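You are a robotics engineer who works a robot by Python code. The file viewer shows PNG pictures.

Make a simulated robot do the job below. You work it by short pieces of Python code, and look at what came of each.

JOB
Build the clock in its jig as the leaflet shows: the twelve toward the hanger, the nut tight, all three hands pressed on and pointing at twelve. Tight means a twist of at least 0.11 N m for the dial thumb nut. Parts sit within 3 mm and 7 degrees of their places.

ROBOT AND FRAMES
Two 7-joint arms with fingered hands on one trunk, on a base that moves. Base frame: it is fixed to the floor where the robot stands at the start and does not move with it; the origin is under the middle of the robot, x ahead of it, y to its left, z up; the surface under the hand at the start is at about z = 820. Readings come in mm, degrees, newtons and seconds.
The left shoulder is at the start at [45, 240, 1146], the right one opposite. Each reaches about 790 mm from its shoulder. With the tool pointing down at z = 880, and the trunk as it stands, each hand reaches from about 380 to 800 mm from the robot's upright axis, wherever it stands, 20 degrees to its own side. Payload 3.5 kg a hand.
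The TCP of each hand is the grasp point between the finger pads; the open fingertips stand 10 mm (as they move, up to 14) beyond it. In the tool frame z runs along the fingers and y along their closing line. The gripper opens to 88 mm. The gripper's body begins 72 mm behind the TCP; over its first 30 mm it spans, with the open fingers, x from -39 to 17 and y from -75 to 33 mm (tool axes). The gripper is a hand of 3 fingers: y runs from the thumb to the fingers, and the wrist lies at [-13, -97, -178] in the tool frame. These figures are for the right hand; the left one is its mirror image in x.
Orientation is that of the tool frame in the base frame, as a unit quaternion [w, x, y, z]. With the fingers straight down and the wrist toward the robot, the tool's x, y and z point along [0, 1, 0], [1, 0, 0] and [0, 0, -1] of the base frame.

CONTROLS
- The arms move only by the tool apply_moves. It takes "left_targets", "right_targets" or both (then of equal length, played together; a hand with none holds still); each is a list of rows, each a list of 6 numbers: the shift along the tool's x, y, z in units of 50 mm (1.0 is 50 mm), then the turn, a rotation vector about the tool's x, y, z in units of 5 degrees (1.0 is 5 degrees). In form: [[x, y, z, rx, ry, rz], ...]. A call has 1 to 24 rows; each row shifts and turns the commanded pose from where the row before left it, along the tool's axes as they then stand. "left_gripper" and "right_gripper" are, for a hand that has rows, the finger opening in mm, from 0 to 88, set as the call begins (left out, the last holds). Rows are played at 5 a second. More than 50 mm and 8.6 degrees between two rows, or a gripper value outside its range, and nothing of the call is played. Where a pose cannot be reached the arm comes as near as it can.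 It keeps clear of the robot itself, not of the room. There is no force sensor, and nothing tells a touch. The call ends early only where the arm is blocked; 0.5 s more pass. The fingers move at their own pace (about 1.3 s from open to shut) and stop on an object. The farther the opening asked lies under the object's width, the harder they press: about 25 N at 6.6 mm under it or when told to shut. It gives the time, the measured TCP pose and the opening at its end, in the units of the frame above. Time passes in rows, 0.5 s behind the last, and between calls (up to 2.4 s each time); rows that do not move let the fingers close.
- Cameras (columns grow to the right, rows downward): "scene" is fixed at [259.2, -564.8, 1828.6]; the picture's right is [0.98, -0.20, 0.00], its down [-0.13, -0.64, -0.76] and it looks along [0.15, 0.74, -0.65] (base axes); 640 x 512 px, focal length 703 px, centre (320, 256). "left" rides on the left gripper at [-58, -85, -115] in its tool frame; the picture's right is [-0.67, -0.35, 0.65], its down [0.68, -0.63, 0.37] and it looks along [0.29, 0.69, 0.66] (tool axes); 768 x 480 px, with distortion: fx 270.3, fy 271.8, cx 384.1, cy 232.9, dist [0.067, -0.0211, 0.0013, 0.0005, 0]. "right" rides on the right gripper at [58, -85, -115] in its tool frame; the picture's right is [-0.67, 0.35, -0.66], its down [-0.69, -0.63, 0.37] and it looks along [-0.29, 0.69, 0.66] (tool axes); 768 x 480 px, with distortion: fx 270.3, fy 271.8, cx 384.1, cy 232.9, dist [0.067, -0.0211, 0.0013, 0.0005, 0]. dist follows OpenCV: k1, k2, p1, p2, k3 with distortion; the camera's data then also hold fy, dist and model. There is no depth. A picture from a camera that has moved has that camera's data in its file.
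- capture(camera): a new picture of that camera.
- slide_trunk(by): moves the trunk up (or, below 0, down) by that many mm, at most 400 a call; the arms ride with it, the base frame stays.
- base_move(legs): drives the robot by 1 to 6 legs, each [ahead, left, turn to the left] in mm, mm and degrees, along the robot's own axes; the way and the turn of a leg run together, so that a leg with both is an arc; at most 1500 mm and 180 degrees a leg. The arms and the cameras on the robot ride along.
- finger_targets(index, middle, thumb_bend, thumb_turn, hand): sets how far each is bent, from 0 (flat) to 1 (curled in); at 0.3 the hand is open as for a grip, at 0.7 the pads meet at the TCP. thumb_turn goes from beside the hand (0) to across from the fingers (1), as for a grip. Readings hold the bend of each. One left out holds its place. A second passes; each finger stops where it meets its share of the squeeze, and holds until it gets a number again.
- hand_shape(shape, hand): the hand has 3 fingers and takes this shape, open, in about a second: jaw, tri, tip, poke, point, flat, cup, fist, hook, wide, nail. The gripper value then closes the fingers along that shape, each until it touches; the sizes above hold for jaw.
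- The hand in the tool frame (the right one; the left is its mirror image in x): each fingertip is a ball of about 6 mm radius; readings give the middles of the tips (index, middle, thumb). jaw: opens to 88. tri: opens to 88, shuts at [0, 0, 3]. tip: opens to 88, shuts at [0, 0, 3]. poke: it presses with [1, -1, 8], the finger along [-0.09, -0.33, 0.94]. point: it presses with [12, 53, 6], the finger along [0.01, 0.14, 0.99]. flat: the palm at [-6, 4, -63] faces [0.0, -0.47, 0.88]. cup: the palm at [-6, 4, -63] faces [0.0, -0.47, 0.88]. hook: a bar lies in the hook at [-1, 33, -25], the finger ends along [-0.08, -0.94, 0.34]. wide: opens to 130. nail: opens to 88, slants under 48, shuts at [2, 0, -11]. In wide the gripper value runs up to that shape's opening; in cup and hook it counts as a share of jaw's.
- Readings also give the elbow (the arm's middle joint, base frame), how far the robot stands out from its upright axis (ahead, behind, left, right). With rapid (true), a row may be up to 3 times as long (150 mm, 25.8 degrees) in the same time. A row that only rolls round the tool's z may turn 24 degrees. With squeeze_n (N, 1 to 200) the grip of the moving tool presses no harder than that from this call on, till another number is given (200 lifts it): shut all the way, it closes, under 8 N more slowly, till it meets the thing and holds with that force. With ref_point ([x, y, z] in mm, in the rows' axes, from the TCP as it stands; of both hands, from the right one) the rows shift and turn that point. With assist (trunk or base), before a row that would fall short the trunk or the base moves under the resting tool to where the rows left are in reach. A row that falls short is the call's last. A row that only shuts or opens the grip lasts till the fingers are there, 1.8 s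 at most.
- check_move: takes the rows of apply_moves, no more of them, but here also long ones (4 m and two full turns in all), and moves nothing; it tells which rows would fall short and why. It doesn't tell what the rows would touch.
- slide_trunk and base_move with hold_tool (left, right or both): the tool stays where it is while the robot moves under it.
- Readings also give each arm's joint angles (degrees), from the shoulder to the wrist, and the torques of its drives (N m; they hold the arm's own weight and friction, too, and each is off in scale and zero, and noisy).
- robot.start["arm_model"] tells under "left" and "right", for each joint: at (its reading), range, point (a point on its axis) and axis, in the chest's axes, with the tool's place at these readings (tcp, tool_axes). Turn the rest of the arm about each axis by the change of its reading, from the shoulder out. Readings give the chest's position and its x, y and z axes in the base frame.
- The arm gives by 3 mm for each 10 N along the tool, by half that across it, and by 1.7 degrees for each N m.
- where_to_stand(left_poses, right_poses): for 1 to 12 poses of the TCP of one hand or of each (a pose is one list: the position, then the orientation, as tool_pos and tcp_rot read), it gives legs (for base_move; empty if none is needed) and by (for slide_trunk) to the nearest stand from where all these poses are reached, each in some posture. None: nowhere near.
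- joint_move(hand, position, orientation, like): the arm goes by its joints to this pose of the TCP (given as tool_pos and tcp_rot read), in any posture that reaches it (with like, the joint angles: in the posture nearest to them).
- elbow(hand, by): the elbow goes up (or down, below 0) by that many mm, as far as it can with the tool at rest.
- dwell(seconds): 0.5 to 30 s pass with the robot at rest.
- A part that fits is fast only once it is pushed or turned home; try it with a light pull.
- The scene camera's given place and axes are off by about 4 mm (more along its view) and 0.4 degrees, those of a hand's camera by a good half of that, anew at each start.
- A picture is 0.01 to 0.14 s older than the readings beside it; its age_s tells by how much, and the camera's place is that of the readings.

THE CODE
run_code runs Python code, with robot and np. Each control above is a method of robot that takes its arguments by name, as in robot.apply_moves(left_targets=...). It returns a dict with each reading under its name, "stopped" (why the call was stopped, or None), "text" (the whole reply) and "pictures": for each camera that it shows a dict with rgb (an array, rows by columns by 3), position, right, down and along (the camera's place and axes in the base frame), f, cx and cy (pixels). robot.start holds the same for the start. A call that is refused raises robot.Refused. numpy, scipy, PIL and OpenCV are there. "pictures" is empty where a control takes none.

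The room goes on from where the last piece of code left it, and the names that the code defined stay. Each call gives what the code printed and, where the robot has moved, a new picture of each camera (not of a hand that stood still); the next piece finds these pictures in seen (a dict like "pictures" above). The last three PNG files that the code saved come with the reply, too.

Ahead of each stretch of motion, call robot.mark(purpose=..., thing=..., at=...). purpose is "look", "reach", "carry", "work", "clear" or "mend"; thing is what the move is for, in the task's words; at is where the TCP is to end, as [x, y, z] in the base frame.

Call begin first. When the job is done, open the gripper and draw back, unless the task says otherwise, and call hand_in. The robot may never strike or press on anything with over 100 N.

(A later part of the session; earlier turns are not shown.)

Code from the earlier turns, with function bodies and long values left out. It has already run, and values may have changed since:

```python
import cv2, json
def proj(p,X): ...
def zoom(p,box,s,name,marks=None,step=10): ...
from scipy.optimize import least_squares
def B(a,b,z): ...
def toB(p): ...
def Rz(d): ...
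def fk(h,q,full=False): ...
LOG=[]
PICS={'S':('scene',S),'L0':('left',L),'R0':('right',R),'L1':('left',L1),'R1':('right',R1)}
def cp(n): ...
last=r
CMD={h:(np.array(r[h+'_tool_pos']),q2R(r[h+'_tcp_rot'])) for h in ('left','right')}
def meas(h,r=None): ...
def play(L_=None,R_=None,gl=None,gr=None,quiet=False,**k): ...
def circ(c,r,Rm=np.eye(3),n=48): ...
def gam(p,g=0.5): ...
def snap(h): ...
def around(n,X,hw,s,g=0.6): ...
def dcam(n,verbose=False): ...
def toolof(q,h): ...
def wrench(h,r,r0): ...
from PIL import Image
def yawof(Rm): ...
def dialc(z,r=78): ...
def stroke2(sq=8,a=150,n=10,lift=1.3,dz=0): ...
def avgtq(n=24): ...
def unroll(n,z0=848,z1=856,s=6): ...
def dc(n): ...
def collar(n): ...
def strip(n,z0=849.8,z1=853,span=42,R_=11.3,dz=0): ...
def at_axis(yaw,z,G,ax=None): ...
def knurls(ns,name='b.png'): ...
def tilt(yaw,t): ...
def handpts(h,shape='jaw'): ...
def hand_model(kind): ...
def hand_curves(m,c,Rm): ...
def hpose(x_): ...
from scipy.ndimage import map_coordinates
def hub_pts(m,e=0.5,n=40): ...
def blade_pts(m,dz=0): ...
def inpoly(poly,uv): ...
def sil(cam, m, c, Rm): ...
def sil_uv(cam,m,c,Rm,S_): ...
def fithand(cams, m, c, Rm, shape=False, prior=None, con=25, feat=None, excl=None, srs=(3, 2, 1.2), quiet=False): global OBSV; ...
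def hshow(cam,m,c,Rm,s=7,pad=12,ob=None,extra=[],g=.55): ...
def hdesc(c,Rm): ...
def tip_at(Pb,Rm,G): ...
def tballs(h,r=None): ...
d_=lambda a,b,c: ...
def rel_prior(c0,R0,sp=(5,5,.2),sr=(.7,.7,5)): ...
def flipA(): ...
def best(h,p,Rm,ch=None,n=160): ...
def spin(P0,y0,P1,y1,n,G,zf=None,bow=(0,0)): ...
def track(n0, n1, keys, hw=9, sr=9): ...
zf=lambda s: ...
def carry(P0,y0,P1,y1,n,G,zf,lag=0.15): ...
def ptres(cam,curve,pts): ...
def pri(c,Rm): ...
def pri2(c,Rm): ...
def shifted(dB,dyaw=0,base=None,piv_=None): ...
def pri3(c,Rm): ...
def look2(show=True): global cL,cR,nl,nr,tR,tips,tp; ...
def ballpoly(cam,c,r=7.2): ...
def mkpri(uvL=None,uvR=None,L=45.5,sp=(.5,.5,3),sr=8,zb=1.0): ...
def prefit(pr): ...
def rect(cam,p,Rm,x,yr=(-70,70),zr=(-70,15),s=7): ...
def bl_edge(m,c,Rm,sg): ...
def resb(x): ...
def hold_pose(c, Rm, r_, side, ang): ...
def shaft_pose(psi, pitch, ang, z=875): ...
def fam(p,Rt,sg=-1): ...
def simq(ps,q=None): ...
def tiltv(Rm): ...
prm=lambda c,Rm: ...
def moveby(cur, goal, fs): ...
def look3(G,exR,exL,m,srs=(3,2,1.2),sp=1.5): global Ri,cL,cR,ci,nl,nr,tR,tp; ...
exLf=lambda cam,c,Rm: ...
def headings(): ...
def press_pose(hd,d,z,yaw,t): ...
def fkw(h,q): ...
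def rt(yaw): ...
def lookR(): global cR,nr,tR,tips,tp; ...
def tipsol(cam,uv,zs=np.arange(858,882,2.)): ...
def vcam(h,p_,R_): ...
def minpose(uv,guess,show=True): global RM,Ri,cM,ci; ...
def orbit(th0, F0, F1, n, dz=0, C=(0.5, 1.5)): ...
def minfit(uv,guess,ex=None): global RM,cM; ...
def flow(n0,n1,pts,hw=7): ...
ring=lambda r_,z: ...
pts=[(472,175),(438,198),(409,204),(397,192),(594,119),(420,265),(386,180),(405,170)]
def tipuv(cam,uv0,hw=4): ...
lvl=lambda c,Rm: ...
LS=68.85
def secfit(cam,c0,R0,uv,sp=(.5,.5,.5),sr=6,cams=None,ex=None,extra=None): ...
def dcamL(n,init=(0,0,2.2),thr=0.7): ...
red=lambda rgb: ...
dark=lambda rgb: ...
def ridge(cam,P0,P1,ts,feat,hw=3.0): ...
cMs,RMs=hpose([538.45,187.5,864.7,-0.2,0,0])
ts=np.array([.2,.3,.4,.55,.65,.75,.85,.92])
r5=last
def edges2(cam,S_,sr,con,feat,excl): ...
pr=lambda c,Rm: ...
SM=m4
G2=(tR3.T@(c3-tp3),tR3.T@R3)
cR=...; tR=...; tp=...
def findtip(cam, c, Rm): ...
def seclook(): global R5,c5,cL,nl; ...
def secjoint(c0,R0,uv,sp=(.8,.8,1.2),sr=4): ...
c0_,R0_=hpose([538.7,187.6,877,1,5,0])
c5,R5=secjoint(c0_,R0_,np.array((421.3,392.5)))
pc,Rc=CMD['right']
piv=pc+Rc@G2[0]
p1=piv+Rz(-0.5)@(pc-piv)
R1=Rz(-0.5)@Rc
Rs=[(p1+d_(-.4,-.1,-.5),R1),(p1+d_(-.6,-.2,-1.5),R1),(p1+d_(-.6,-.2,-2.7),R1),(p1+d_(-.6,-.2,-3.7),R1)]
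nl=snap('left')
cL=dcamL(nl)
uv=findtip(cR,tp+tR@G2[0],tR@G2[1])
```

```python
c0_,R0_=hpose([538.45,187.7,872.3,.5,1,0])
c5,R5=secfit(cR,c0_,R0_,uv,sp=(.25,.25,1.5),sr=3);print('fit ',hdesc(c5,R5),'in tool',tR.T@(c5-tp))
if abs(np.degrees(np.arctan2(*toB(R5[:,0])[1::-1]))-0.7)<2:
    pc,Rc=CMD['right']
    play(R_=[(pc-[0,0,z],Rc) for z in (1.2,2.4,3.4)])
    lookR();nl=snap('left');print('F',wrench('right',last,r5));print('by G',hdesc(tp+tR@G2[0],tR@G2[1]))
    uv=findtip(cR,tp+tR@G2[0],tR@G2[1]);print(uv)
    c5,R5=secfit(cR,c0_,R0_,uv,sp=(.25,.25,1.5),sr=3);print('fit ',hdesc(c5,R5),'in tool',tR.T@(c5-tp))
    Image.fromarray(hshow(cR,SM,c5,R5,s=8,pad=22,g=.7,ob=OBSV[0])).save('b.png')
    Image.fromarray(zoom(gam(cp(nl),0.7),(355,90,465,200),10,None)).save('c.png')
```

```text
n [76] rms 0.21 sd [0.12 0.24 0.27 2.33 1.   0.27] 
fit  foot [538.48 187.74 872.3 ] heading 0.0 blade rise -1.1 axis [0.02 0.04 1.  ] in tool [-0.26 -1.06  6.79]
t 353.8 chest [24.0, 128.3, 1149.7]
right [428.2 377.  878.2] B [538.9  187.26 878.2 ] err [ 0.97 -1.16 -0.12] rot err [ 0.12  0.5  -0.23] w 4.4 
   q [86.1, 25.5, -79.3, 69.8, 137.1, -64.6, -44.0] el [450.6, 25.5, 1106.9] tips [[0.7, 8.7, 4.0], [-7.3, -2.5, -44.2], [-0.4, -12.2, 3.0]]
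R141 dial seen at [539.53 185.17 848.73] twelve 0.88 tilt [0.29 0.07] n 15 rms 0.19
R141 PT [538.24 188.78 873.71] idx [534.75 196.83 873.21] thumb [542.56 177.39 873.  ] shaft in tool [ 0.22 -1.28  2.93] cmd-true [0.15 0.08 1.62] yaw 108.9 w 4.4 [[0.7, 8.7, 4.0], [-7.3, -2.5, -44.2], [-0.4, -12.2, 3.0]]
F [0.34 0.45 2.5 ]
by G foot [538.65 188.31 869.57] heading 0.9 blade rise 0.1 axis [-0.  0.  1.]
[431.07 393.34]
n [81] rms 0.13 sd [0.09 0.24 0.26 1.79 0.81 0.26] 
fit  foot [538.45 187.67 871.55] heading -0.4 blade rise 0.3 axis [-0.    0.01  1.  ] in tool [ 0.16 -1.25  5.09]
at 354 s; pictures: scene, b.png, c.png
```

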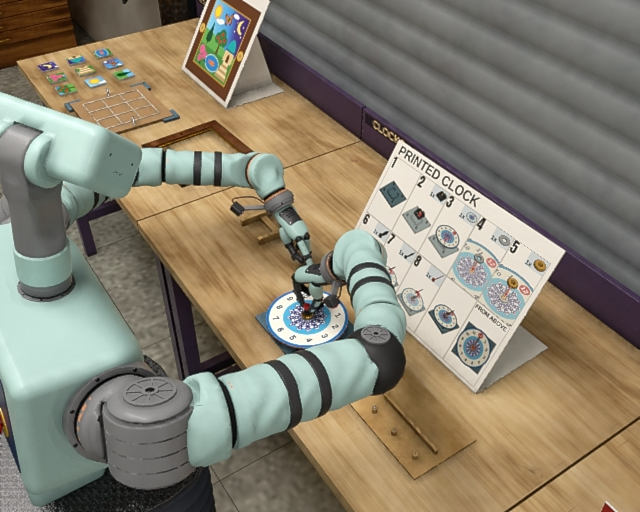

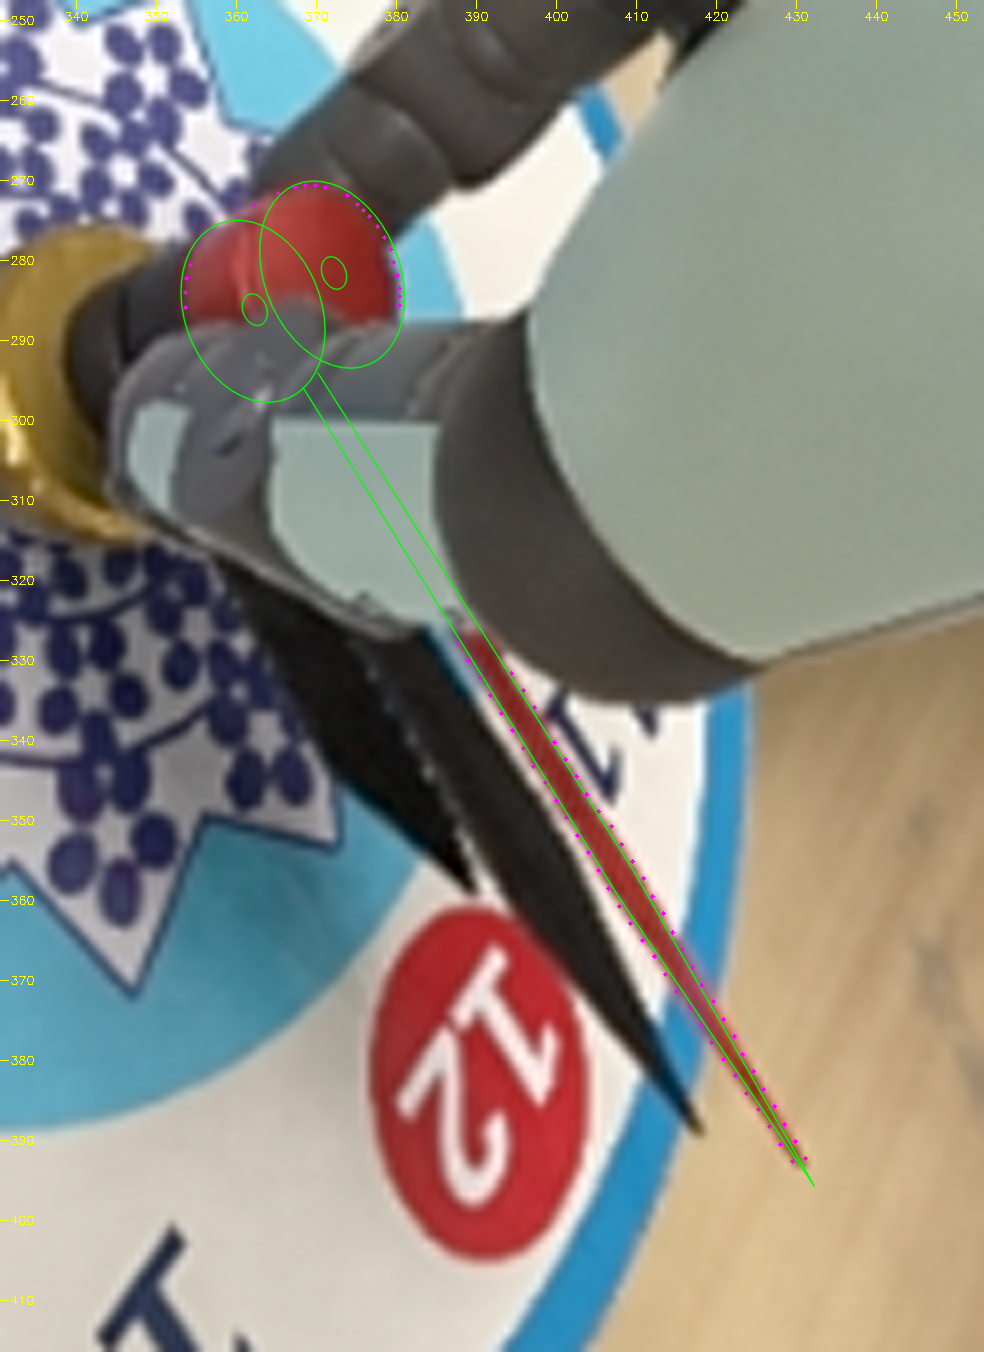

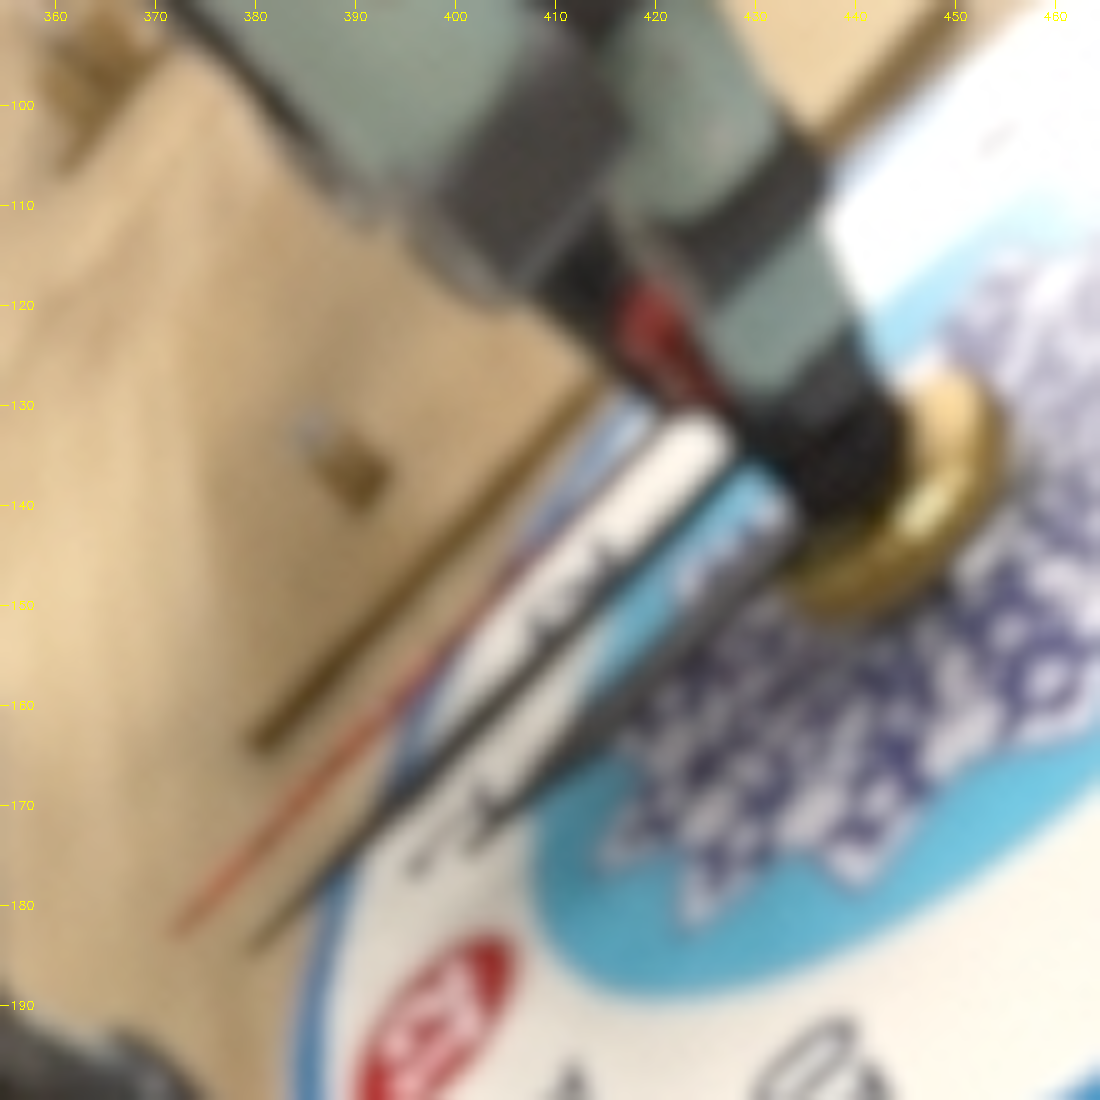

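```python
pc,Rc=CMD['right'];nl0=nl;pHome=pc.copy()
play(R_=[(pc+[0,0,z],Rc) for z in (1.8,3.6,5.2)])
lookR();nl=snap('left');print('F',wrench('right',last,r5));print('by G',hdesc(tp+tR@G2[0],tR@G2[1]))
uv=findtip(cR,tp+tR@G2[0],tR@G2[1]);print(uv)
c5,R5=secfit(cR,c0_,R0_,uv,sp=(.25,.25,1.5),sr=3);print('fit ',hdesc(c5,R5),'in tool',tR.T@(c5-tp))
print(flow(nl0,nl,pts[:6]).round(2).tolist())
Image.fromarray(hshow(cR,SM,c5,R5,s=8,pad=22,g=.7,ob=OBSV[0])).save('b.png')
Image.fromarray(zoom(gam(cp(nl),0.7),(355,90,465,200),10,None)).save('c.png')
```

```text
t 354.5 chest [24.4, 128.6, 1149.6]
right [426.6 376.2 880.8] B [537.12 187.13 880.8 ] err [-0.63 -1.96 -2.72] rot err [ 0.12  0.5  -0.23] w 4.3 
   q [86.4, 26.0, -79.3, 70.9, 136.9, -64.4, -43.3] el [449.5, 23.7, 1110.7] tips [[0.7, 8.7, 4.0], [-7.3, -2.5, -44.2], [-0.4, -12.2, 3.0]]
R142 dial seen at [537.91 185.93 848.61] twelve 0.96 tilt [-0.22 -0.9 ] n 15 rms 0.22
R142 PT [537.98 188.73 876.19] idx [534.49 196.77 875.57] thumb [542.28 177.32 875.67] shaft in tool [-0.05 -1.32  2.94] cmd-true [0.38 0.08 4.33] yaw 108.7 w 4.3 [[0.7, 8.7, 4.0], [-7.3, -2.5, -44.2], [-0.4, -12.2, 3.0]]
F [ 0.89  0.35 -1.66]
by G foot [538.35 188.18 872.07] heading 0.8 blade rise -0.4 axis [0.01 0.02 1.  ]
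[429.6  393.39]
n [79] rms 0.23 sd [0.1  0.24 0.28 1.96 0.86 0.25] 
fit  foot [538.5  187.73 872.3 ] heading -0.3 blade rise 0.2 axis [-0.    0.02  1.  ] in tool [-0.23 -1.28  6.83]
[[-0.3199999928474426, -3.190000057220459], [-0.7699999809265137, -2.7699999809265137], [-0.7400000095367432, -2.3299999237060547], [-0.46000000834465027, -1.6399999856948853], [0.25999999046325684, -0.3100000023841858], [0.23999999463558197, -0.20999999344348907]]
at 355 s; pictures: scene, right, b.png, c.png
```

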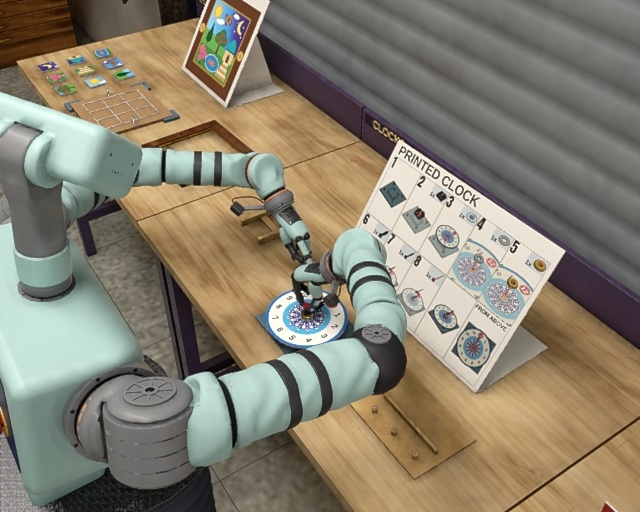

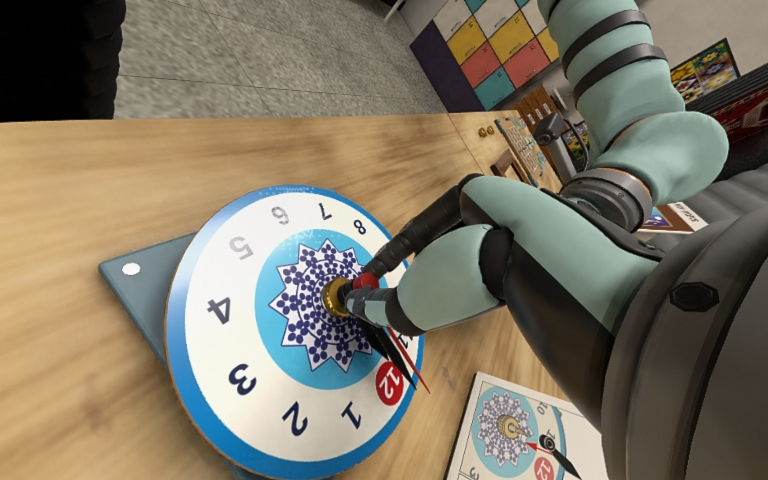

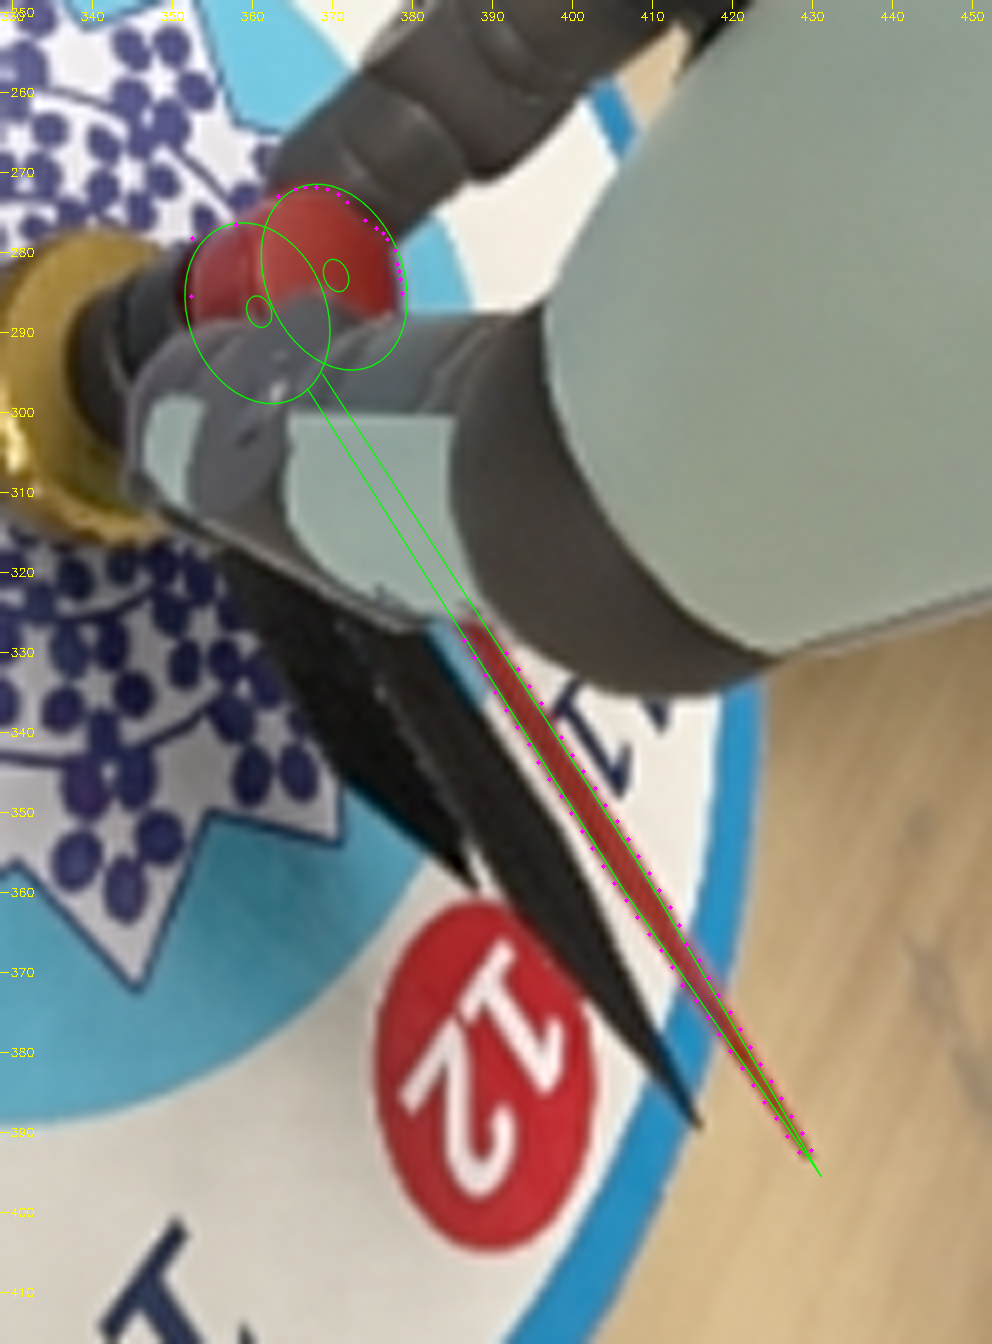

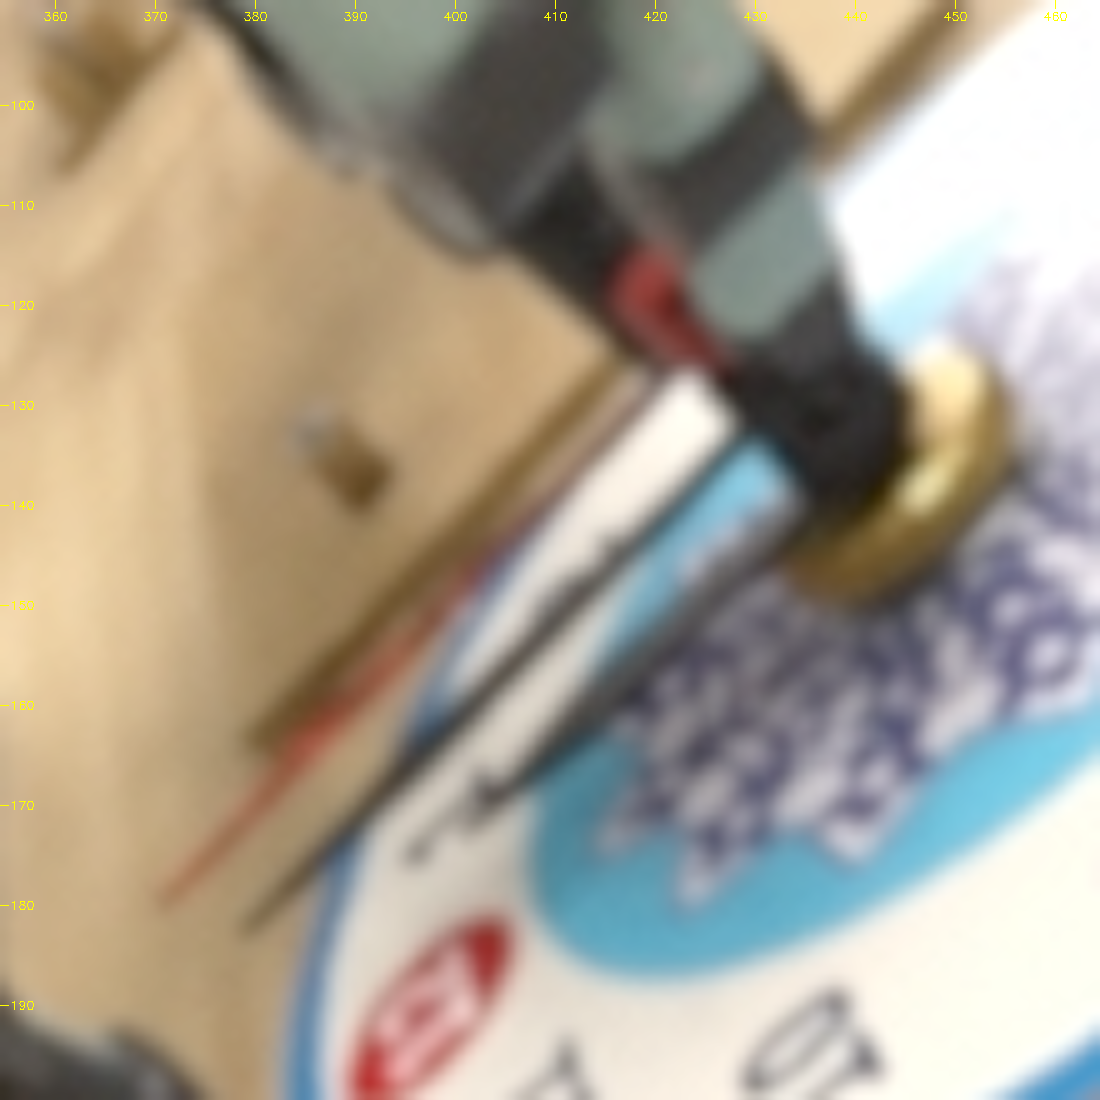

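```python
for i,r in enumerate(LOG):
    p,Rm=meas('right',r);b=toB(p)
    if abs(b[0]-538.5)<12 and abs(b[1]-187.5)<12 and b[2]<868 and r['t']<260:
        print(i,r['t'],b.round(1),'yaw %.0f'%yawof(Rm),r['right_shape'],'w',r['right_gripper_width'],'tq',r['right_joint torques'][4:],'q',np.round(r['right_joint angles'][4:]).tolist(),'tips',r['right_fingertips'])
```

```text
] tips [[2.4, 14.1, -10.6], [-7.4, -2.7, -44.8], [2.4, -16.6, -11.3]]
59 109.8 [538.7 183.3 849.4] yaw -0 nail w 17.7 tq [-0.07, -0.36, 0.03] q [46.0, -122.0, 105.0] tips [[2.4, 13.9, -11.4], [-7.0, -2.1, -46.0], [2.4, -16.6, -11.3]]
60 113.0 [538.5 185.4 848.4] yaw 135 nail w 33.4 tq [0.39, 0.05, 0.07] q [127.0, -108.0, -52.0] tips [[1.2, 22.9, -9.7], [-7.3, -2.8, -40.4], [1.3, -23.8, -12.1]]
61 114.1 [539.  188.1 846.5] yaw 135 nail w 20.3 tq [0.19, -0.04, 0.1] q [127.0, -107.0, -52.0] tips [[2.3, 14.6, -11.1], [-7.3, -2.8, -40.4], [2.5, -18.6, -11.9]]
62 116.7 [538.9 183.6 846.7] yaw -15 nail w 15.7 tq [-0.43, -0.49, 0.12] q [48.0, -134.0, 124.0] tips [[1.8, 13.3, -10.2], [-7.5, -1.9, -50.6], [0.6, -16.0, -10.4]]
63 119.9 [538.5 186.7 846.5] yaw 135 nail w 32.1 tq [0.33, 0.06, 0.04] q [129.0, -105.0, -54.0] tips [[1.2, 21.9, -9.9], [-6.6, -3.3, -40.3], [0.7, -24.6, -10.7]]
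64 121.6 [538.7 186.3 846.1] yaw 135 nail w 16.1 tq [0.45, -0.06, 0.14] q [129.0, -105.0, -53.0] tips [[1.7, 12.9, -10.2], [-6.6, -3.5, -45.8], [2.6, -17.4, -10.9]]
65 124.0 [540.2 185.1 845.3] yaw -15 nail w 15.7 tq [-0.23, -0.2, 0.06] q [54.0, -133.0, 128.0] tips [[1.7, 12.9, -10.2], [-6.8, -2.4, -49.0], [1.1, -15.6, -10.9]]
66 127.2 [537.9 187.7 846.2] yaw 135 nail w 33.1 tq [0.39, 0.1, 0.14] q [131.0, -103.0, -55.0] tips [[1.2, 21.8, -10.7], [-6.5, -3.4, -39.6], [1.1, -23.2, -10.1]]
67 128.9 [538.  187.3 846.3] yaw 135 nail w 16.3 tq [0.39, -0.07, 0.07] q [131.0, -104.0, -54.0] tips [[1.4, 13.0, -10.4], [-7.5, -2.4, -45.5], [2.8, -16.2, -11.8]]
68 131.5 [538.3 183.1 845.9] yaw -15 nail w 16.1 tq [-0.23, -0.52, 0.08] q [60.0, -132.0, 134.0] tips [[1.4, 13.0, -10.4], [-7.5, -2.2, -49.2], [2.8, -16.2, -11.8]]
69 134.7 [539.  188.1 845.6] yaw 135 nail w 33.8 tq [0.37, 0.06, 0.09] q [132.0, -102.0, -56.0] tips [[0.6, 24.2, -10.9], [-7.1, -3.3, -39.8], [0.8, -23.2, -11.0]]
70 136.4 [539.  188.1 844.3] yaw 135 nail w 16.9 tq [0.58, 0.04, 0.14] q [132.0, -102.0, -56.0] tips [[2.8, 12.7, -10.4], [-7.1, -3.8, -45.3], [1.5, -15.8, -11.5]]
71 138.9 [540.  183.6 845.9] yaw -15 nail w 15.6 tq [-0.25, -0.53, 0.07] q [66.0, -128.0, 138.0] tips [[2.8, 12.7, -10.4], [-6.8, -2.5, -50.3], [1.5, -15.8, -11.5]]
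72 142.0 [537.5 187.5 845. ] yaw 135 nail w 33.6 tq [0.39, 0.01, 0.11] q [134.0, -100.0, -57.0] tips [[0.5, 24.2, -10.8], [-6.4, -3.0, -38.3], [1.4, -23.8, -12.2]]
73 143.9 [537.8 187.  844.9] yaw 135 nail w 16.7 tq [0.37, 0.0, 0.13] q [134.0, -100.0, -57.0] tips [[1.5, 12.5, -11.2], [-7.5, -2.7, -46.4], [1.8, -16.1, -12.0]]
74 146.3 [538.8 184.5 845.9] yaw -15 nail w 16.8 tq [-0.05, -0.3, 0.06] q [70.0, -125.0, 141.0] tips [[1.9, 13.5, -10.6], [-7.1, -1.4, -48.9], [1.8, -16.1, -12.0]]
75 149.6 [537.8 188.2 844.3] yaw 135 nail w 32.1 tq [0.05, -0.3, 0.12] q [136.0, -99.0, -58.0] tips [[1.5, 22.3, -9.7], [-6.7, -3.2, -40.2], [0.5, -22.2, -11.8]]
76 151.6 [538.  187.6 843.5] yaw 135 nail w 16.6 tq [0.51, -0.01, 0.06] q [136.0, -99.0, -58.0] tips [[3.1, 13.0, -9.3], [-6.9, -3.1, -46.8], [1.6, -15.6, -10.9]]
77 154.2 [539.2 183.4 844.6] yaw -15 nail w 16.4 tq [-0.2, -0.46, 0.07] q [73.0, -121.0, 144.0] tips [[2.2, 14.9, -9.6], [-6.6, -3.0, -48.9], [0.6, -16.3, -12.0]]
78 158.7 [537.8 187.6 847.4] yaw 135 nail w 33.7 tq [0.33, 0.08, 0.07] q [137.0, -98.0, -58.0] tips [[1.7, 22.6, -11.2], [-7.1, -2.9, -40.2], [0.3, -22.9, -10.9]]
79 160.1 [537.7 187.8 847.5] yaw 135 nail w 33.7 tq [0.41, -0.01, 0.08] q [137.0, -98.0, -58.0] tips [[1.7, 22.6, -11.2], [-7.1, -2.9, -40.2], [0.3, -22.9, -10.9]]
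80 160.8 [538.3 187.9 847.3] yaw 135 nail w 33.7 tq [0.39, 0.05, 0.09] q [137.0, -98.0, -58.0] tips [[1.7, 22.6, -11.2], [-7.1, -2.9, -40.2], [0.3, -22.9, -10.9]]
81 162.6 [538.2 187.9 847.2] yaw 135 nail w 33.7 tq [0.45, 0.05, 0.07] q [137.0, -98.0, -58.0] tips [[1.7, 22.6, -11.2], [-7.1, -2.9, -40.2], [0.3, -22.9, -10.9]]
82 165.1 [539.2 188.8 845.5] yaw 135 nail w 16.6 tq [0.52, 0.01, 0.09] q [137.0, -98.0, -58.0] tips [[2.5, 13.4, -10.5], [-7.3, -2.4, -49.1], [2.3, -15.6, -11.5]]
83 169.3 [538.5 181.4 845.1] yaw -15 nail w 16.3 tq [-0.43, -0.64, 0.06] q [76.0, -117.0, 145.0] tips [[2.5, 13.4, -10.5], [-7.4, -2.1, -49.8], [2.3, -15.6, -11.5]]
84 171.7 [540.  188.  846.9] yaw 135 nail w 32.6 tq [0.4, 0.01, 0.11] q [140.0, -96.0, -59.0] tips [[0.5, 22.6, -9.7], [-7.7, -2.9, -39.9], [1.2, -22.9, -10.9]]
85 172.7 [538.8 187.4 844.1] yaw 135 nail w 20.0 tq [0.43, -0.05, 0.03] q [139.0, -96.0, -59.0] tips [[2.0, 16.0, -10.6], [-7.7, -2.9, -39.9], [2.0, -16.2, -11.0]]
86 175.1 [538.8 182.5 845.4] yaw -15 nail w 16.4 tq [-0.29, -0.68, 0.1] q [79.0, -113.0, 147.0] tips [[1.6, 14.6, -10.4], [-6.9, -2.6, -48.9], [1.9, -16.2, -11.7]]
87 177.4 [537.9 186.8 847.1] yaw 135 nail w 32.8 tq [0.4, 0.03, 0.05] q [141.0, -95.0, -60.0] tips [[0.9, 22.2, -10.1], [-7.6, -2.8, -39.2], [1.2, -23.8, -11.0]]
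88 178.4 [537.  187.3 845.7] yaw 135 nail w 19.9 tq [0.25, 0.02, 0.04] q [140.0, -95.0, -60.0] tips [[2.2, 14.0, -10.5], [-7.6, -2.8, -39.2], [1.4, -19.4, -10.6]]
89 181.2 [538.1 182.6 845. ] yaw -15 nail w 15.3 tq [-0.58, -0.09, 0.14] q [80.0, -108.0, 148.0] tips [[2.2, 13.3, -10.0], [-6.4, -1.6, -50.7], [1.2, -15.7, -11.2]]
90 182.7 [539.3 183.8 845.7] yaw 45 nail w 32.4 tq [-0.04, -0.05, 0.05] q [64.0, -58.0, 71.0] tips [[0.8, 23.5, -9.7], [-6.5, -2.4, -39.9], [0.3, -22.5, -11.2]]
91 184.2 [541.6 184.  845.1] yaw 45 nail w 17.0 tq [0.24, 0.1, 0.13] q [64.0, -58.0, 71.0] tips [[2.3, 12.8, -9.3], [-6.1, -2.8, -42.6], [-0.3, -16.3, -11.7]]
92 185.4 [541.6 180.4 844.7] yaw 15 nail w 13.6 tq [0.07, 0.81, 0.23] q [65.0, -85.0, 112.0] tips [[1.7, 10.7, -10.7], [-6.7, -2.5, -49.7], [-2.2, -14.8, -11.5]]
93 187.4 [541.3 183.  845.9] yaw 35 nail w 33.3 tq [-0.07, 0.0, 0.04] q [62.0, -67.0, 86.0] tips [[1.0, 23.0, -10.4], [-7.3, -3.1, -39.6], [0.4, -23.4, -11.7]]
94 188.1 [539.  186.4 843.4] yaw 35 nail w 33.3 tq [-0.22, -0.1, 0.09] q [62.0, -67.0, 87.0] tips [[1.0, 23.0, -10.4], [-7.3, -3.1, -39.6], [0.4, -23.4, -11.7]]
95 190.0 [538.6 186.1 843.9] yaw 35 nail w 11.1 tq [-0.2, 0.0, 0.04] q [62.0, -67.0, 87.0] tips [[3.2, 10.6, -10.8], [-7.0, -3.7, -46.8], [0.8, -13.1, -11.6]]
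96 191.2 [540.  186.  849.3] yaw 19 nail w 5.4 tq [0.46, -0.19, 0.0] q [64.0, -82.0, 108.0] tips [[2.6, 6.0, -11.5], [-7.4, -1.9, -48.9], [1.4, -11.1, -12.3]]
97 192.9 [540.  184.9 842.5] yaw 35 nail w 36.3 tq [0.28, -0.24, 0.02] q [62.0, -68.0, 86.0] tips [[1.1, 22.6, -10.9], [-7.1, -2.9, -40.4], [1.5, -22.8, -10.5]]
98 194.2 [540.3 183.6 842.1] yaw 35 nail w 18.2 tq [0.38, 0.45, 0.04] q [62.0, -68.0, 86.0] tips [[5.7, 13.4, -10.8], [-6.6, -2.6, -49.9], [1.8, -15.3, -11.6]]
99 195.3 [539.  183.7 843.3] yaw 25 nail w 17.7 tq [0.22, 0.33, 0.13] q [62.0, -77.0, 99.0] tips [[5.7, 13.4, -10.8], [-6.6, -2.0, -48.9], [-0.7, -14.8, -13.0]]
100 196.2 [539.  182.8 841.8] yaw 13 nail w 17.1 tq [-0.1, 0.25, 0.21] q [65.0, -87.0, 115.0] tips [[8.5, 14.2, -10.9], [-6.6, -2.0, -48.9], [0.9, -14.3, -11.9]]
101 197.4 [536.8 186.  843.8] yaw 1 nail w 16.0 tq [0.32, -0.8, -0.02] q [70.0, -98.0, 130.0] tips [[3.7, 14.2, -9.4], [-6.6, -2.0, -48.9], [1.8, -15.3, -12.1]]
104 201.7 [537.5 183.4 867.6] yaw 80 tri w 36.0 tq [0.1, 0.16, 0.08] q [100.0, -52.0, 4.0] tips [[7.2, 24.6, 3.1], [-7.5, 23.4, 3.7], [0.3, -23.4, 3.2]]
105 202.5 [537.6 185.5 858.9] yaw 80 tri w 37.2 tq [0.05, -0.07, 0.04] q [99.0, -51.0, 4.0] tips [[7.2, 24.6, 3.1], [-7.5, 23.4, 3.7], [0.6, -24.8, 1.8]]
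106 204.4 [538.8 185.4 857.6] yaw 80 tri w 14.3 tq [0.18, -0.57, 0.05] q [99.0, -51.0, 4.0] tips [[8.5, 14.0, 3.7], [-8.3, 11.0, 3.6], [0.1, -14.4, 2.2]]
107 205.9 [537.9 183.3 861.7] yaw 0 tri w 12.9 tq [1.43, 0.31, -0.09] q [73.0, -101.0, 130.0] tips [[8.1, 9.6, 2.0], [-8.1, 9.6, 2.8], [-6.5, -8.5, -0.4]]
108 206.7 [537.4 183.7 865.5] yaw -0 tri w 32.8 tq [-0.16, -0.39, 0.11] q [73.0, -102.0, 131.0] tips [[9.0, 24.3, 2.7], [-7.3, 23.3, 3.7], [0.5, -25.7, 3.4]]
109 208.0 [537.5 183.7 865.7] yaw -0 tri w 35.8 tq [-0.24, -0.3, 0.04] q [73.0, -102.0, 131.0] tips [[9.0, 24.3, 2.7], [-7.3, 23.3, 3.7], [0.0, -25.4, 2.9]]
at 355 s; pictures: none, as the robot has not moved
```

```python
out=[]
for n,(h,p) in PICS.items():
    if h!='right':continue
    t_,R_=toolof(cp(n),'right');b=toB(t_)
    if abs(b[0]-538.5)<12 and abs(b[1]-187.5)<12 and b[2]<885 and int(n[1:])<80: out.append((n,b.round(1).tolist(),round(yawof(R_))))
for o in out[-26:]:print(o)
for i in range(88,112):
    r=LOG[i];print(i,r['t'],r['right_shape'],'w',r['right_gripper_width'],'L',r['left_shape'],toB(meas('left',r)[0]).round(0),r['left_gripper_width'],[k for k in r['pictures']], r['right_joint torques'])
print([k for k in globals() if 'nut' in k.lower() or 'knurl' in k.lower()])
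```

```text
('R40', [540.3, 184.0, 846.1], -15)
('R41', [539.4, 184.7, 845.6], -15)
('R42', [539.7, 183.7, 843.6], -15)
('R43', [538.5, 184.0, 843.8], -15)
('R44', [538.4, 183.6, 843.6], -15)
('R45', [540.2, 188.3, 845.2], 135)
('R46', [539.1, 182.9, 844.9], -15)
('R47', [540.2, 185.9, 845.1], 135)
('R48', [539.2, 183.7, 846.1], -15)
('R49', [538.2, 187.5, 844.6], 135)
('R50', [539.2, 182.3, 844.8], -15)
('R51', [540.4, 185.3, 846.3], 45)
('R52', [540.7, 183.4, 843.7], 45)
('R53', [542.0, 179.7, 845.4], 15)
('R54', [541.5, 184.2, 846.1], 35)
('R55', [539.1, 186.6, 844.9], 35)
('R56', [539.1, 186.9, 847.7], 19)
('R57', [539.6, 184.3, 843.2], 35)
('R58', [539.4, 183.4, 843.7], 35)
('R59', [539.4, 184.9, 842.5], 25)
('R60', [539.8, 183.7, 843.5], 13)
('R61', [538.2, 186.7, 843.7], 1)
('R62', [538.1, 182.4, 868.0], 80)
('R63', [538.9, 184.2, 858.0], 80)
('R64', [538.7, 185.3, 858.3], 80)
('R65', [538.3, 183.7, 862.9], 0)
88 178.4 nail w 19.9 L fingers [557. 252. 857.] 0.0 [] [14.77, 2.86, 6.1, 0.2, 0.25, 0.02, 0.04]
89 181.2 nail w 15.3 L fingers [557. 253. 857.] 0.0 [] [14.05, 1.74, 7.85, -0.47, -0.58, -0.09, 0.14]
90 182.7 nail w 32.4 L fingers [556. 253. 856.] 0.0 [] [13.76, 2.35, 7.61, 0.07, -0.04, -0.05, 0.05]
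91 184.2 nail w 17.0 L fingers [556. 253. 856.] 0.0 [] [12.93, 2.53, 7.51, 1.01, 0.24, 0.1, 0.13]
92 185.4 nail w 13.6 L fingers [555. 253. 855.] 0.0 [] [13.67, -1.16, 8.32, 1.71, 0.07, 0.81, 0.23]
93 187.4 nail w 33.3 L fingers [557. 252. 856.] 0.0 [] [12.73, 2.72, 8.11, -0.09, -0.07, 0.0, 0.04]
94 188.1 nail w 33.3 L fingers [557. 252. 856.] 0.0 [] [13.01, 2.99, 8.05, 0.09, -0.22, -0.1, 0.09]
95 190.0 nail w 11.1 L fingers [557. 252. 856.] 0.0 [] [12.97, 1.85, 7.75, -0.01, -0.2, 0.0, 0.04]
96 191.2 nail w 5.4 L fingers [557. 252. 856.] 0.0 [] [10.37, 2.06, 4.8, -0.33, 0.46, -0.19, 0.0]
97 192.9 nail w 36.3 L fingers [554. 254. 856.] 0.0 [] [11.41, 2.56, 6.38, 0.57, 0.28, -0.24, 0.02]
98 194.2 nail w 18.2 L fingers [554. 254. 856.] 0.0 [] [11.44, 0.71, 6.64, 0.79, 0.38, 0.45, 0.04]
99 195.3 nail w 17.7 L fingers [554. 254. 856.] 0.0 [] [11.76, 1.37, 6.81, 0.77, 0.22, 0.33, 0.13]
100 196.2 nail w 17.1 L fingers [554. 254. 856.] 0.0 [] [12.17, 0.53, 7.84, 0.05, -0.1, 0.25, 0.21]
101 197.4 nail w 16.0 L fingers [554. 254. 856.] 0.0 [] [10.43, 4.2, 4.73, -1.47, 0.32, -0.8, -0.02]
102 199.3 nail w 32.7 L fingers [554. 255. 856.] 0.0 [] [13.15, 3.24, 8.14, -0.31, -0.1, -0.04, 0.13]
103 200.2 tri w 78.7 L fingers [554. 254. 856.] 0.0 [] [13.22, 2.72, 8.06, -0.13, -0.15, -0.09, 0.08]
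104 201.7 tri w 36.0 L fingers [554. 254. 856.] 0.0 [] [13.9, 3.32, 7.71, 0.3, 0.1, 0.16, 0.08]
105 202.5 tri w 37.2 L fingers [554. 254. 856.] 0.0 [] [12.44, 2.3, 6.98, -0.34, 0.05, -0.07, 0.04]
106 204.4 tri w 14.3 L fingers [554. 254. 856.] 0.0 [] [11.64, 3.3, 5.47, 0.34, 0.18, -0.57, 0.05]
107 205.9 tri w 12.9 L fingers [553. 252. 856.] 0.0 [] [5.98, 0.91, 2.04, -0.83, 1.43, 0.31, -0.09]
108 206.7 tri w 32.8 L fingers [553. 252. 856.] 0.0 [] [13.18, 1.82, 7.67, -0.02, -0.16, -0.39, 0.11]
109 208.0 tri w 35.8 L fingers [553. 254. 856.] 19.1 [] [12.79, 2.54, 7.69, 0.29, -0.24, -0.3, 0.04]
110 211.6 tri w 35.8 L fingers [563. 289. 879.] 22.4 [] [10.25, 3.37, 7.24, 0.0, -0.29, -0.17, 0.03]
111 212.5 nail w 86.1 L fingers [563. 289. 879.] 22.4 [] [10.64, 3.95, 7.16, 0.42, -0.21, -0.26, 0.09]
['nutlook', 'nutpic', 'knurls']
at 355 s; pictures: none, as the robot has not moved
```

```python
ims=[]
for n in ('R51','R52','R53','R55','R58','R59','R60','R61','R62','R63','R64','R65'):
    try:
        c_=dcam(n);X=B(538.45,187.5,853)
        im=around(n,X,34,5,0.6);im=np.ascontiguousarray(im[:340,:340]);cv2.putText(im,n,(250,325),0,0.8,(255,0,0),2);ims.append(im)
    except Exception as e:print(n,e)
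Image.fromarray(np.vstack([np.hstack(ims[i:i+4]) for i in range(0,len(ims)//4*4,4)])).save('a.png')
```

```text
R51 dial seen at [539.03 185.88 848.73] twelve 0.09 tilt [-0.04 -0.05] n 13 rms 0.12
R52 dial seen at [538.02 184.35 848.3 ] twelve -0.05 tilt [-0.61  0.1 ] n 13 rms 0.13
R53 dial seen at [538.06 185.45 849.94] twelve -0.34 tilt [-0.9   0.57] n 13 rms 0.10
R55 dial seen at [538.49 185.42 848.6 ] twelve -0.01 tilt [-0.83  0.08] n 12 rms 0.12
R58 dial seen at [538.4  184.27 849.44] twelve 1.27 tilt [-0.63 -0.03] n 11 rms 0.12
R59 dial seen at [538.98 185.37 848.07] twelve 1.21 tilt [-0.66  0.02] n 10 rms 0.09
R60 dial seen at [538.96 185.44 849.22] twelve 0.81 tilt [-0.45 -0.01] n 12 rms 0.13
R61 dial seen at [538.78 184.55 848.61] twelve 1.01 tilt [-0.25 -0.19] n 11 rms 0.20
R62 dial seen at [537.77 184.91 848.75] twelve 1.22 tilt [ 0.31 -0.21] n 15 rms 0.16
R63 dial seen at [538.13 185.77 848.36] twelve 1.27 tilt [0.32 0.01] n 11 rms 0.08
R64 dial seen at [537.15 185.93 848.51] twelve 1.23 tilt [0.35 0.08] n 14 rms 0.14
R65 dial seen at [537.77 184.53 848.82] twelve 0.71 tilt [-0.33  0.06] n 15 rms 0.19
at 355 s; pictures: a.png
```

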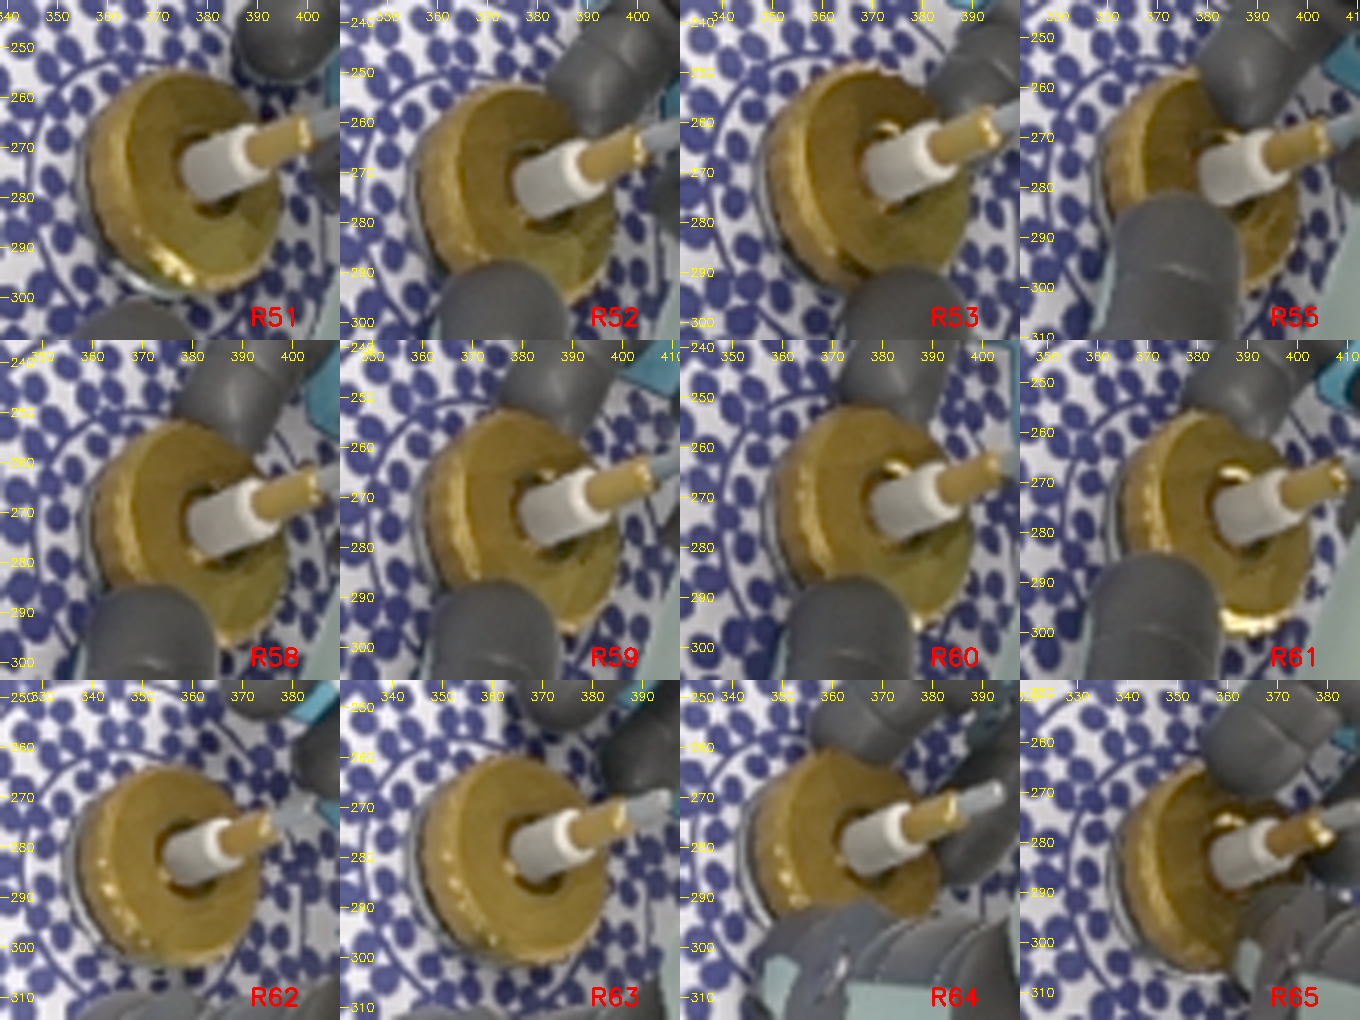

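```python
def jac(h,r):
    q=np.array(r[h+'_joint angles']);p,Rm,pts_,axs=fk(h,q,True);Cx=np.array(r['chest axes']).T
    return Cx@Rm,(np.cross(axs,p-pts_)/1000)@Cx.T,axs@Cx.T,(pts_-p)@Cx.T/1000
# gravity model of the wrist joints from all light readings: torque = axis . (m*(r_tool) x g) + zero
rows=[];ys=[];idx=[]
for i,r in enumerate(LOG):
    Rm,Jv,Jw,pp=jac('right',r);g=np.array([0,0,9.81])
    for j in (4,5,6):
        f=np.zeros(3*5)
        f[(j-4)*5:(j-4)*5+5]=[1,Jv[j]@g]+[Jw[j]@np.cross(Rm[:,k],g) for k in range(3)]
        rows.append(f);ys.append(r['right_joint torques'][j]);idx.append((i,j))
A=np.array(rows);y=np.array(ys);s=least_squares(lambda x:A@x-y,np.zeros(15),loss='soft_l1',f_scale=.05);res=(y-A@s.x).reshape(-1,3)
print('mad',1.48*np.median(abs(res),0))
for i in list(range(83,110)):
    Rm,Jv,Jw,pp=jac('right',LOG[i]);print(i,'yaw %.0f'%yawof(meas('right',LOG[i])[1]),res[i].round(2),'Jw z',Jw[4:,2].round(2),'Jv7',toB(Jv[6]).round(3))
```

```text
mad [0.08 0.08 0.04]
83 yaw -15 [-0.2  -0.31 -0.  ] Jw z [-0.09 -0.1  -0.8 ] Jv7 [0.02 0.03 0.01]
84 yaw 135 [0.01 0.02 0.05] Jw z [-0.11 -0.84 -0.8 ] Jv7 [-0.03 -0.01  0.01]
85 yaw 135 [ 0.04 -0.04 -0.03] Jw z [-0.11 -0.84 -0.8 ] Jv7 [-0.03 -0.01  0.01]
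86 yaw -15 [-0.07 -0.34  0.04] Jw z [-0.17 -0.11 -0.8 ] Jv7 [0.02 0.03 0.01]
87 yaw 135 [ 0.01  0.05 -0.01] Jw z [-0.13 -0.85 -0.8 ] Jv7 [-0.03 -0.01  0.01]
88 yaw 135 [-0.14  0.04 -0.02] Jw z [-0.13 -0.85 -0.8 ] Jv7 [-0.03 -0.01  0.01]
89 yaw -15 [-0.36  0.25  0.08] Jw z [-0.24 -0.12 -0.8 ] Jv7 [0.02 0.03 0.01]
90 yaw 45 [ 0.02 -0.04 -0.01] Jw z [-0.25  0.1  -0.8 ] Jv7 [-0.01  0.03  0.01]
91 yaw 45 [0.3  0.11 0.07] Jw z [-0.25  0.1  -0.8 ] Jv7 [-0.01  0.03  0.01]
92 yaw 15 [0.26 1.01 0.17] Jw z [-0.22  0.09 -0.8 ] Jv7 [0.   0.03 0.01]
93 yaw 35 [ 0.05  0.08 -0.02] Jw z [-0.25  0.13 -0.8 ] Jv7 [-0.01  0.03  0.01]
94 yaw 35 [-0.1  -0.02  0.03] Jw z [-0.25  0.12 -0.8 ] Jv7 [-0.01  0.03  0.01]
95 yaw 35 [-0.08  0.08 -0.02] Jw z [-0.25  0.12 -0.8 ] Jv7 [-0.01  0.03  0.01]
96 yaw 19 [ 0.65 -0.01 -0.06] Jw z [-0.22  0.1  -0.8 ] Jv7 [-0.    0.03  0.01]
97 yaw 35 [ 0.4  -0.16 -0.04] Jw z [-0.23  0.12 -0.8 ] Jv7 [-0.01  0.03  0.01]
98 yaw 35 [ 0.5   0.53 -0.02] Jw z [-0.23  0.12 -0.8 ] Jv7 [-0.01  0.03  0.01]
99 yaw 25 [0.38 0.47 0.07] Jw z [-0.22  0.12 -0.8 ] Jv7 [-0.    0.03  0.01]
100 yaw 13 [0.1  0.46 0.14] Jw z [-0.22  0.08 -0.8 ] Jv7 [0.   0.03 0.01]
101 yaw 1 [ 0.54 -0.52 -0.08] Jw z [-0.21  0.01 -0.8 ] Jv7 [0.01 0.03 0.01]
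102 yaw 40 [-0.    0.    0.07] Jw z [-0.15  0.11 -0.8 ] Jv7 [-0.01  0.03  0.01]
103 yaw 40 [-0.05 -0.05  0.02] Jw z [-0.15  0.11 -0.8 ] Jv7 [-0.01  0.03  0.01]
104 yaw 80 [-0.08  0.01  0.02] Jw z [-0.15 -0.36 -0.8 ] Jv7 [-0.03  0.01  0.01]
105 yaw 80 [-0.13 -0.21 -0.02] Jw z [-0.16 -0.37 -0.8 ] Jv7 [-0.03  0.01  0.01]
106 yaw 80 [-0.   -0.72 -0.01] Jw z [-0.16 -0.37 -0.8 ] Jv7 [-0.03  0.01  0.01]
107 yaw 0 [ 1.66  0.59 -0.15] Jw z [-0.17  0.01 -0.8 ] Jv7 [0.01 0.03 0.01]
108 yaw -0 [ 0.07 -0.11  0.05] Jw z [-0.16  0.   -0.8 ] Jv7 [0.01 0.03 0.01]
109 yaw -0 [-0.02 -0.02 -0.02] Jw z [-0.16  0.   -0.8 ] Jv7 [0.01 0.03 0.01]
at 355 s; pictures: none, as the robot has not moved
```

```python
def twist(r,rb,res567,sig=(.9,.9,.7,.4,.09,.09,.04)):
    Rm,Jv,Jw,pp=jac('right',r);dt=np.r_[(np.array(r['right_joint torques'])-np.array(rb['right_joint torques']))[:4],res567]
    A_=np.c_[Jv,Jw[:,2]]/np.array(sig)[:,None];x=np.linalg.lstsq(A_,dt/np.array(sig),rcond=None)[0];C=np.linalg.inv(A_.T@A_)
    return toB(x[:3]).round(1),round(x[3],3),round(np.sqrt(C[3,3]),3)
for i,b in ((83,109),(86,109),(89,109),(91,90),(92,93),(98,93),(99,93),(100,93),(101,109),(106,104),(107,109)):
    print(i,twist(LOG[i],LOG[b],res[i]))
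```

```text
83 (array([ 0.4, -1. ,  1.4]), np.float64(0.0), np.float64(0.057))
86 (array([ 0.4, -1.9,  0.8]), np.float64(-0.089), np.float64(0.056))
89 (array([ 2.6,  2.8, -1.7]), np.float64(0.03), np.float64(0.054))
91 (array([-2.4, -0.9,  0.9]), np.float64(-0.064), np.float64(0.051))
92 (array([-2.6,  5. ,  0.3]), np.float64(-0.015), np.float64(0.053))
98 (array([-1.6,  2.7, -4.3]), np.float64(0.107), np.float64(0.051))
99 (array([-1.3,  2.1, -2.9]), np.float64(-0.025), np.float64(0.052))
100 (array([ 0.4,  3.1, -2.6]), np.float64(-0.081), np.float64(0.053))
101 (array([ 1.6, -4.3, -6.6]), np.float64(-0.108), np.float64(0.054))
106 (array([-1.5, -2. , -4.3]), np.float64(-0.009), np.float64(0.053))
107 (array([  0.3,  -0.7, -17.2]), np.float64(-0.007), np.float64(0.054))
at 355 s; pictures: none, as the robot has not moved
```

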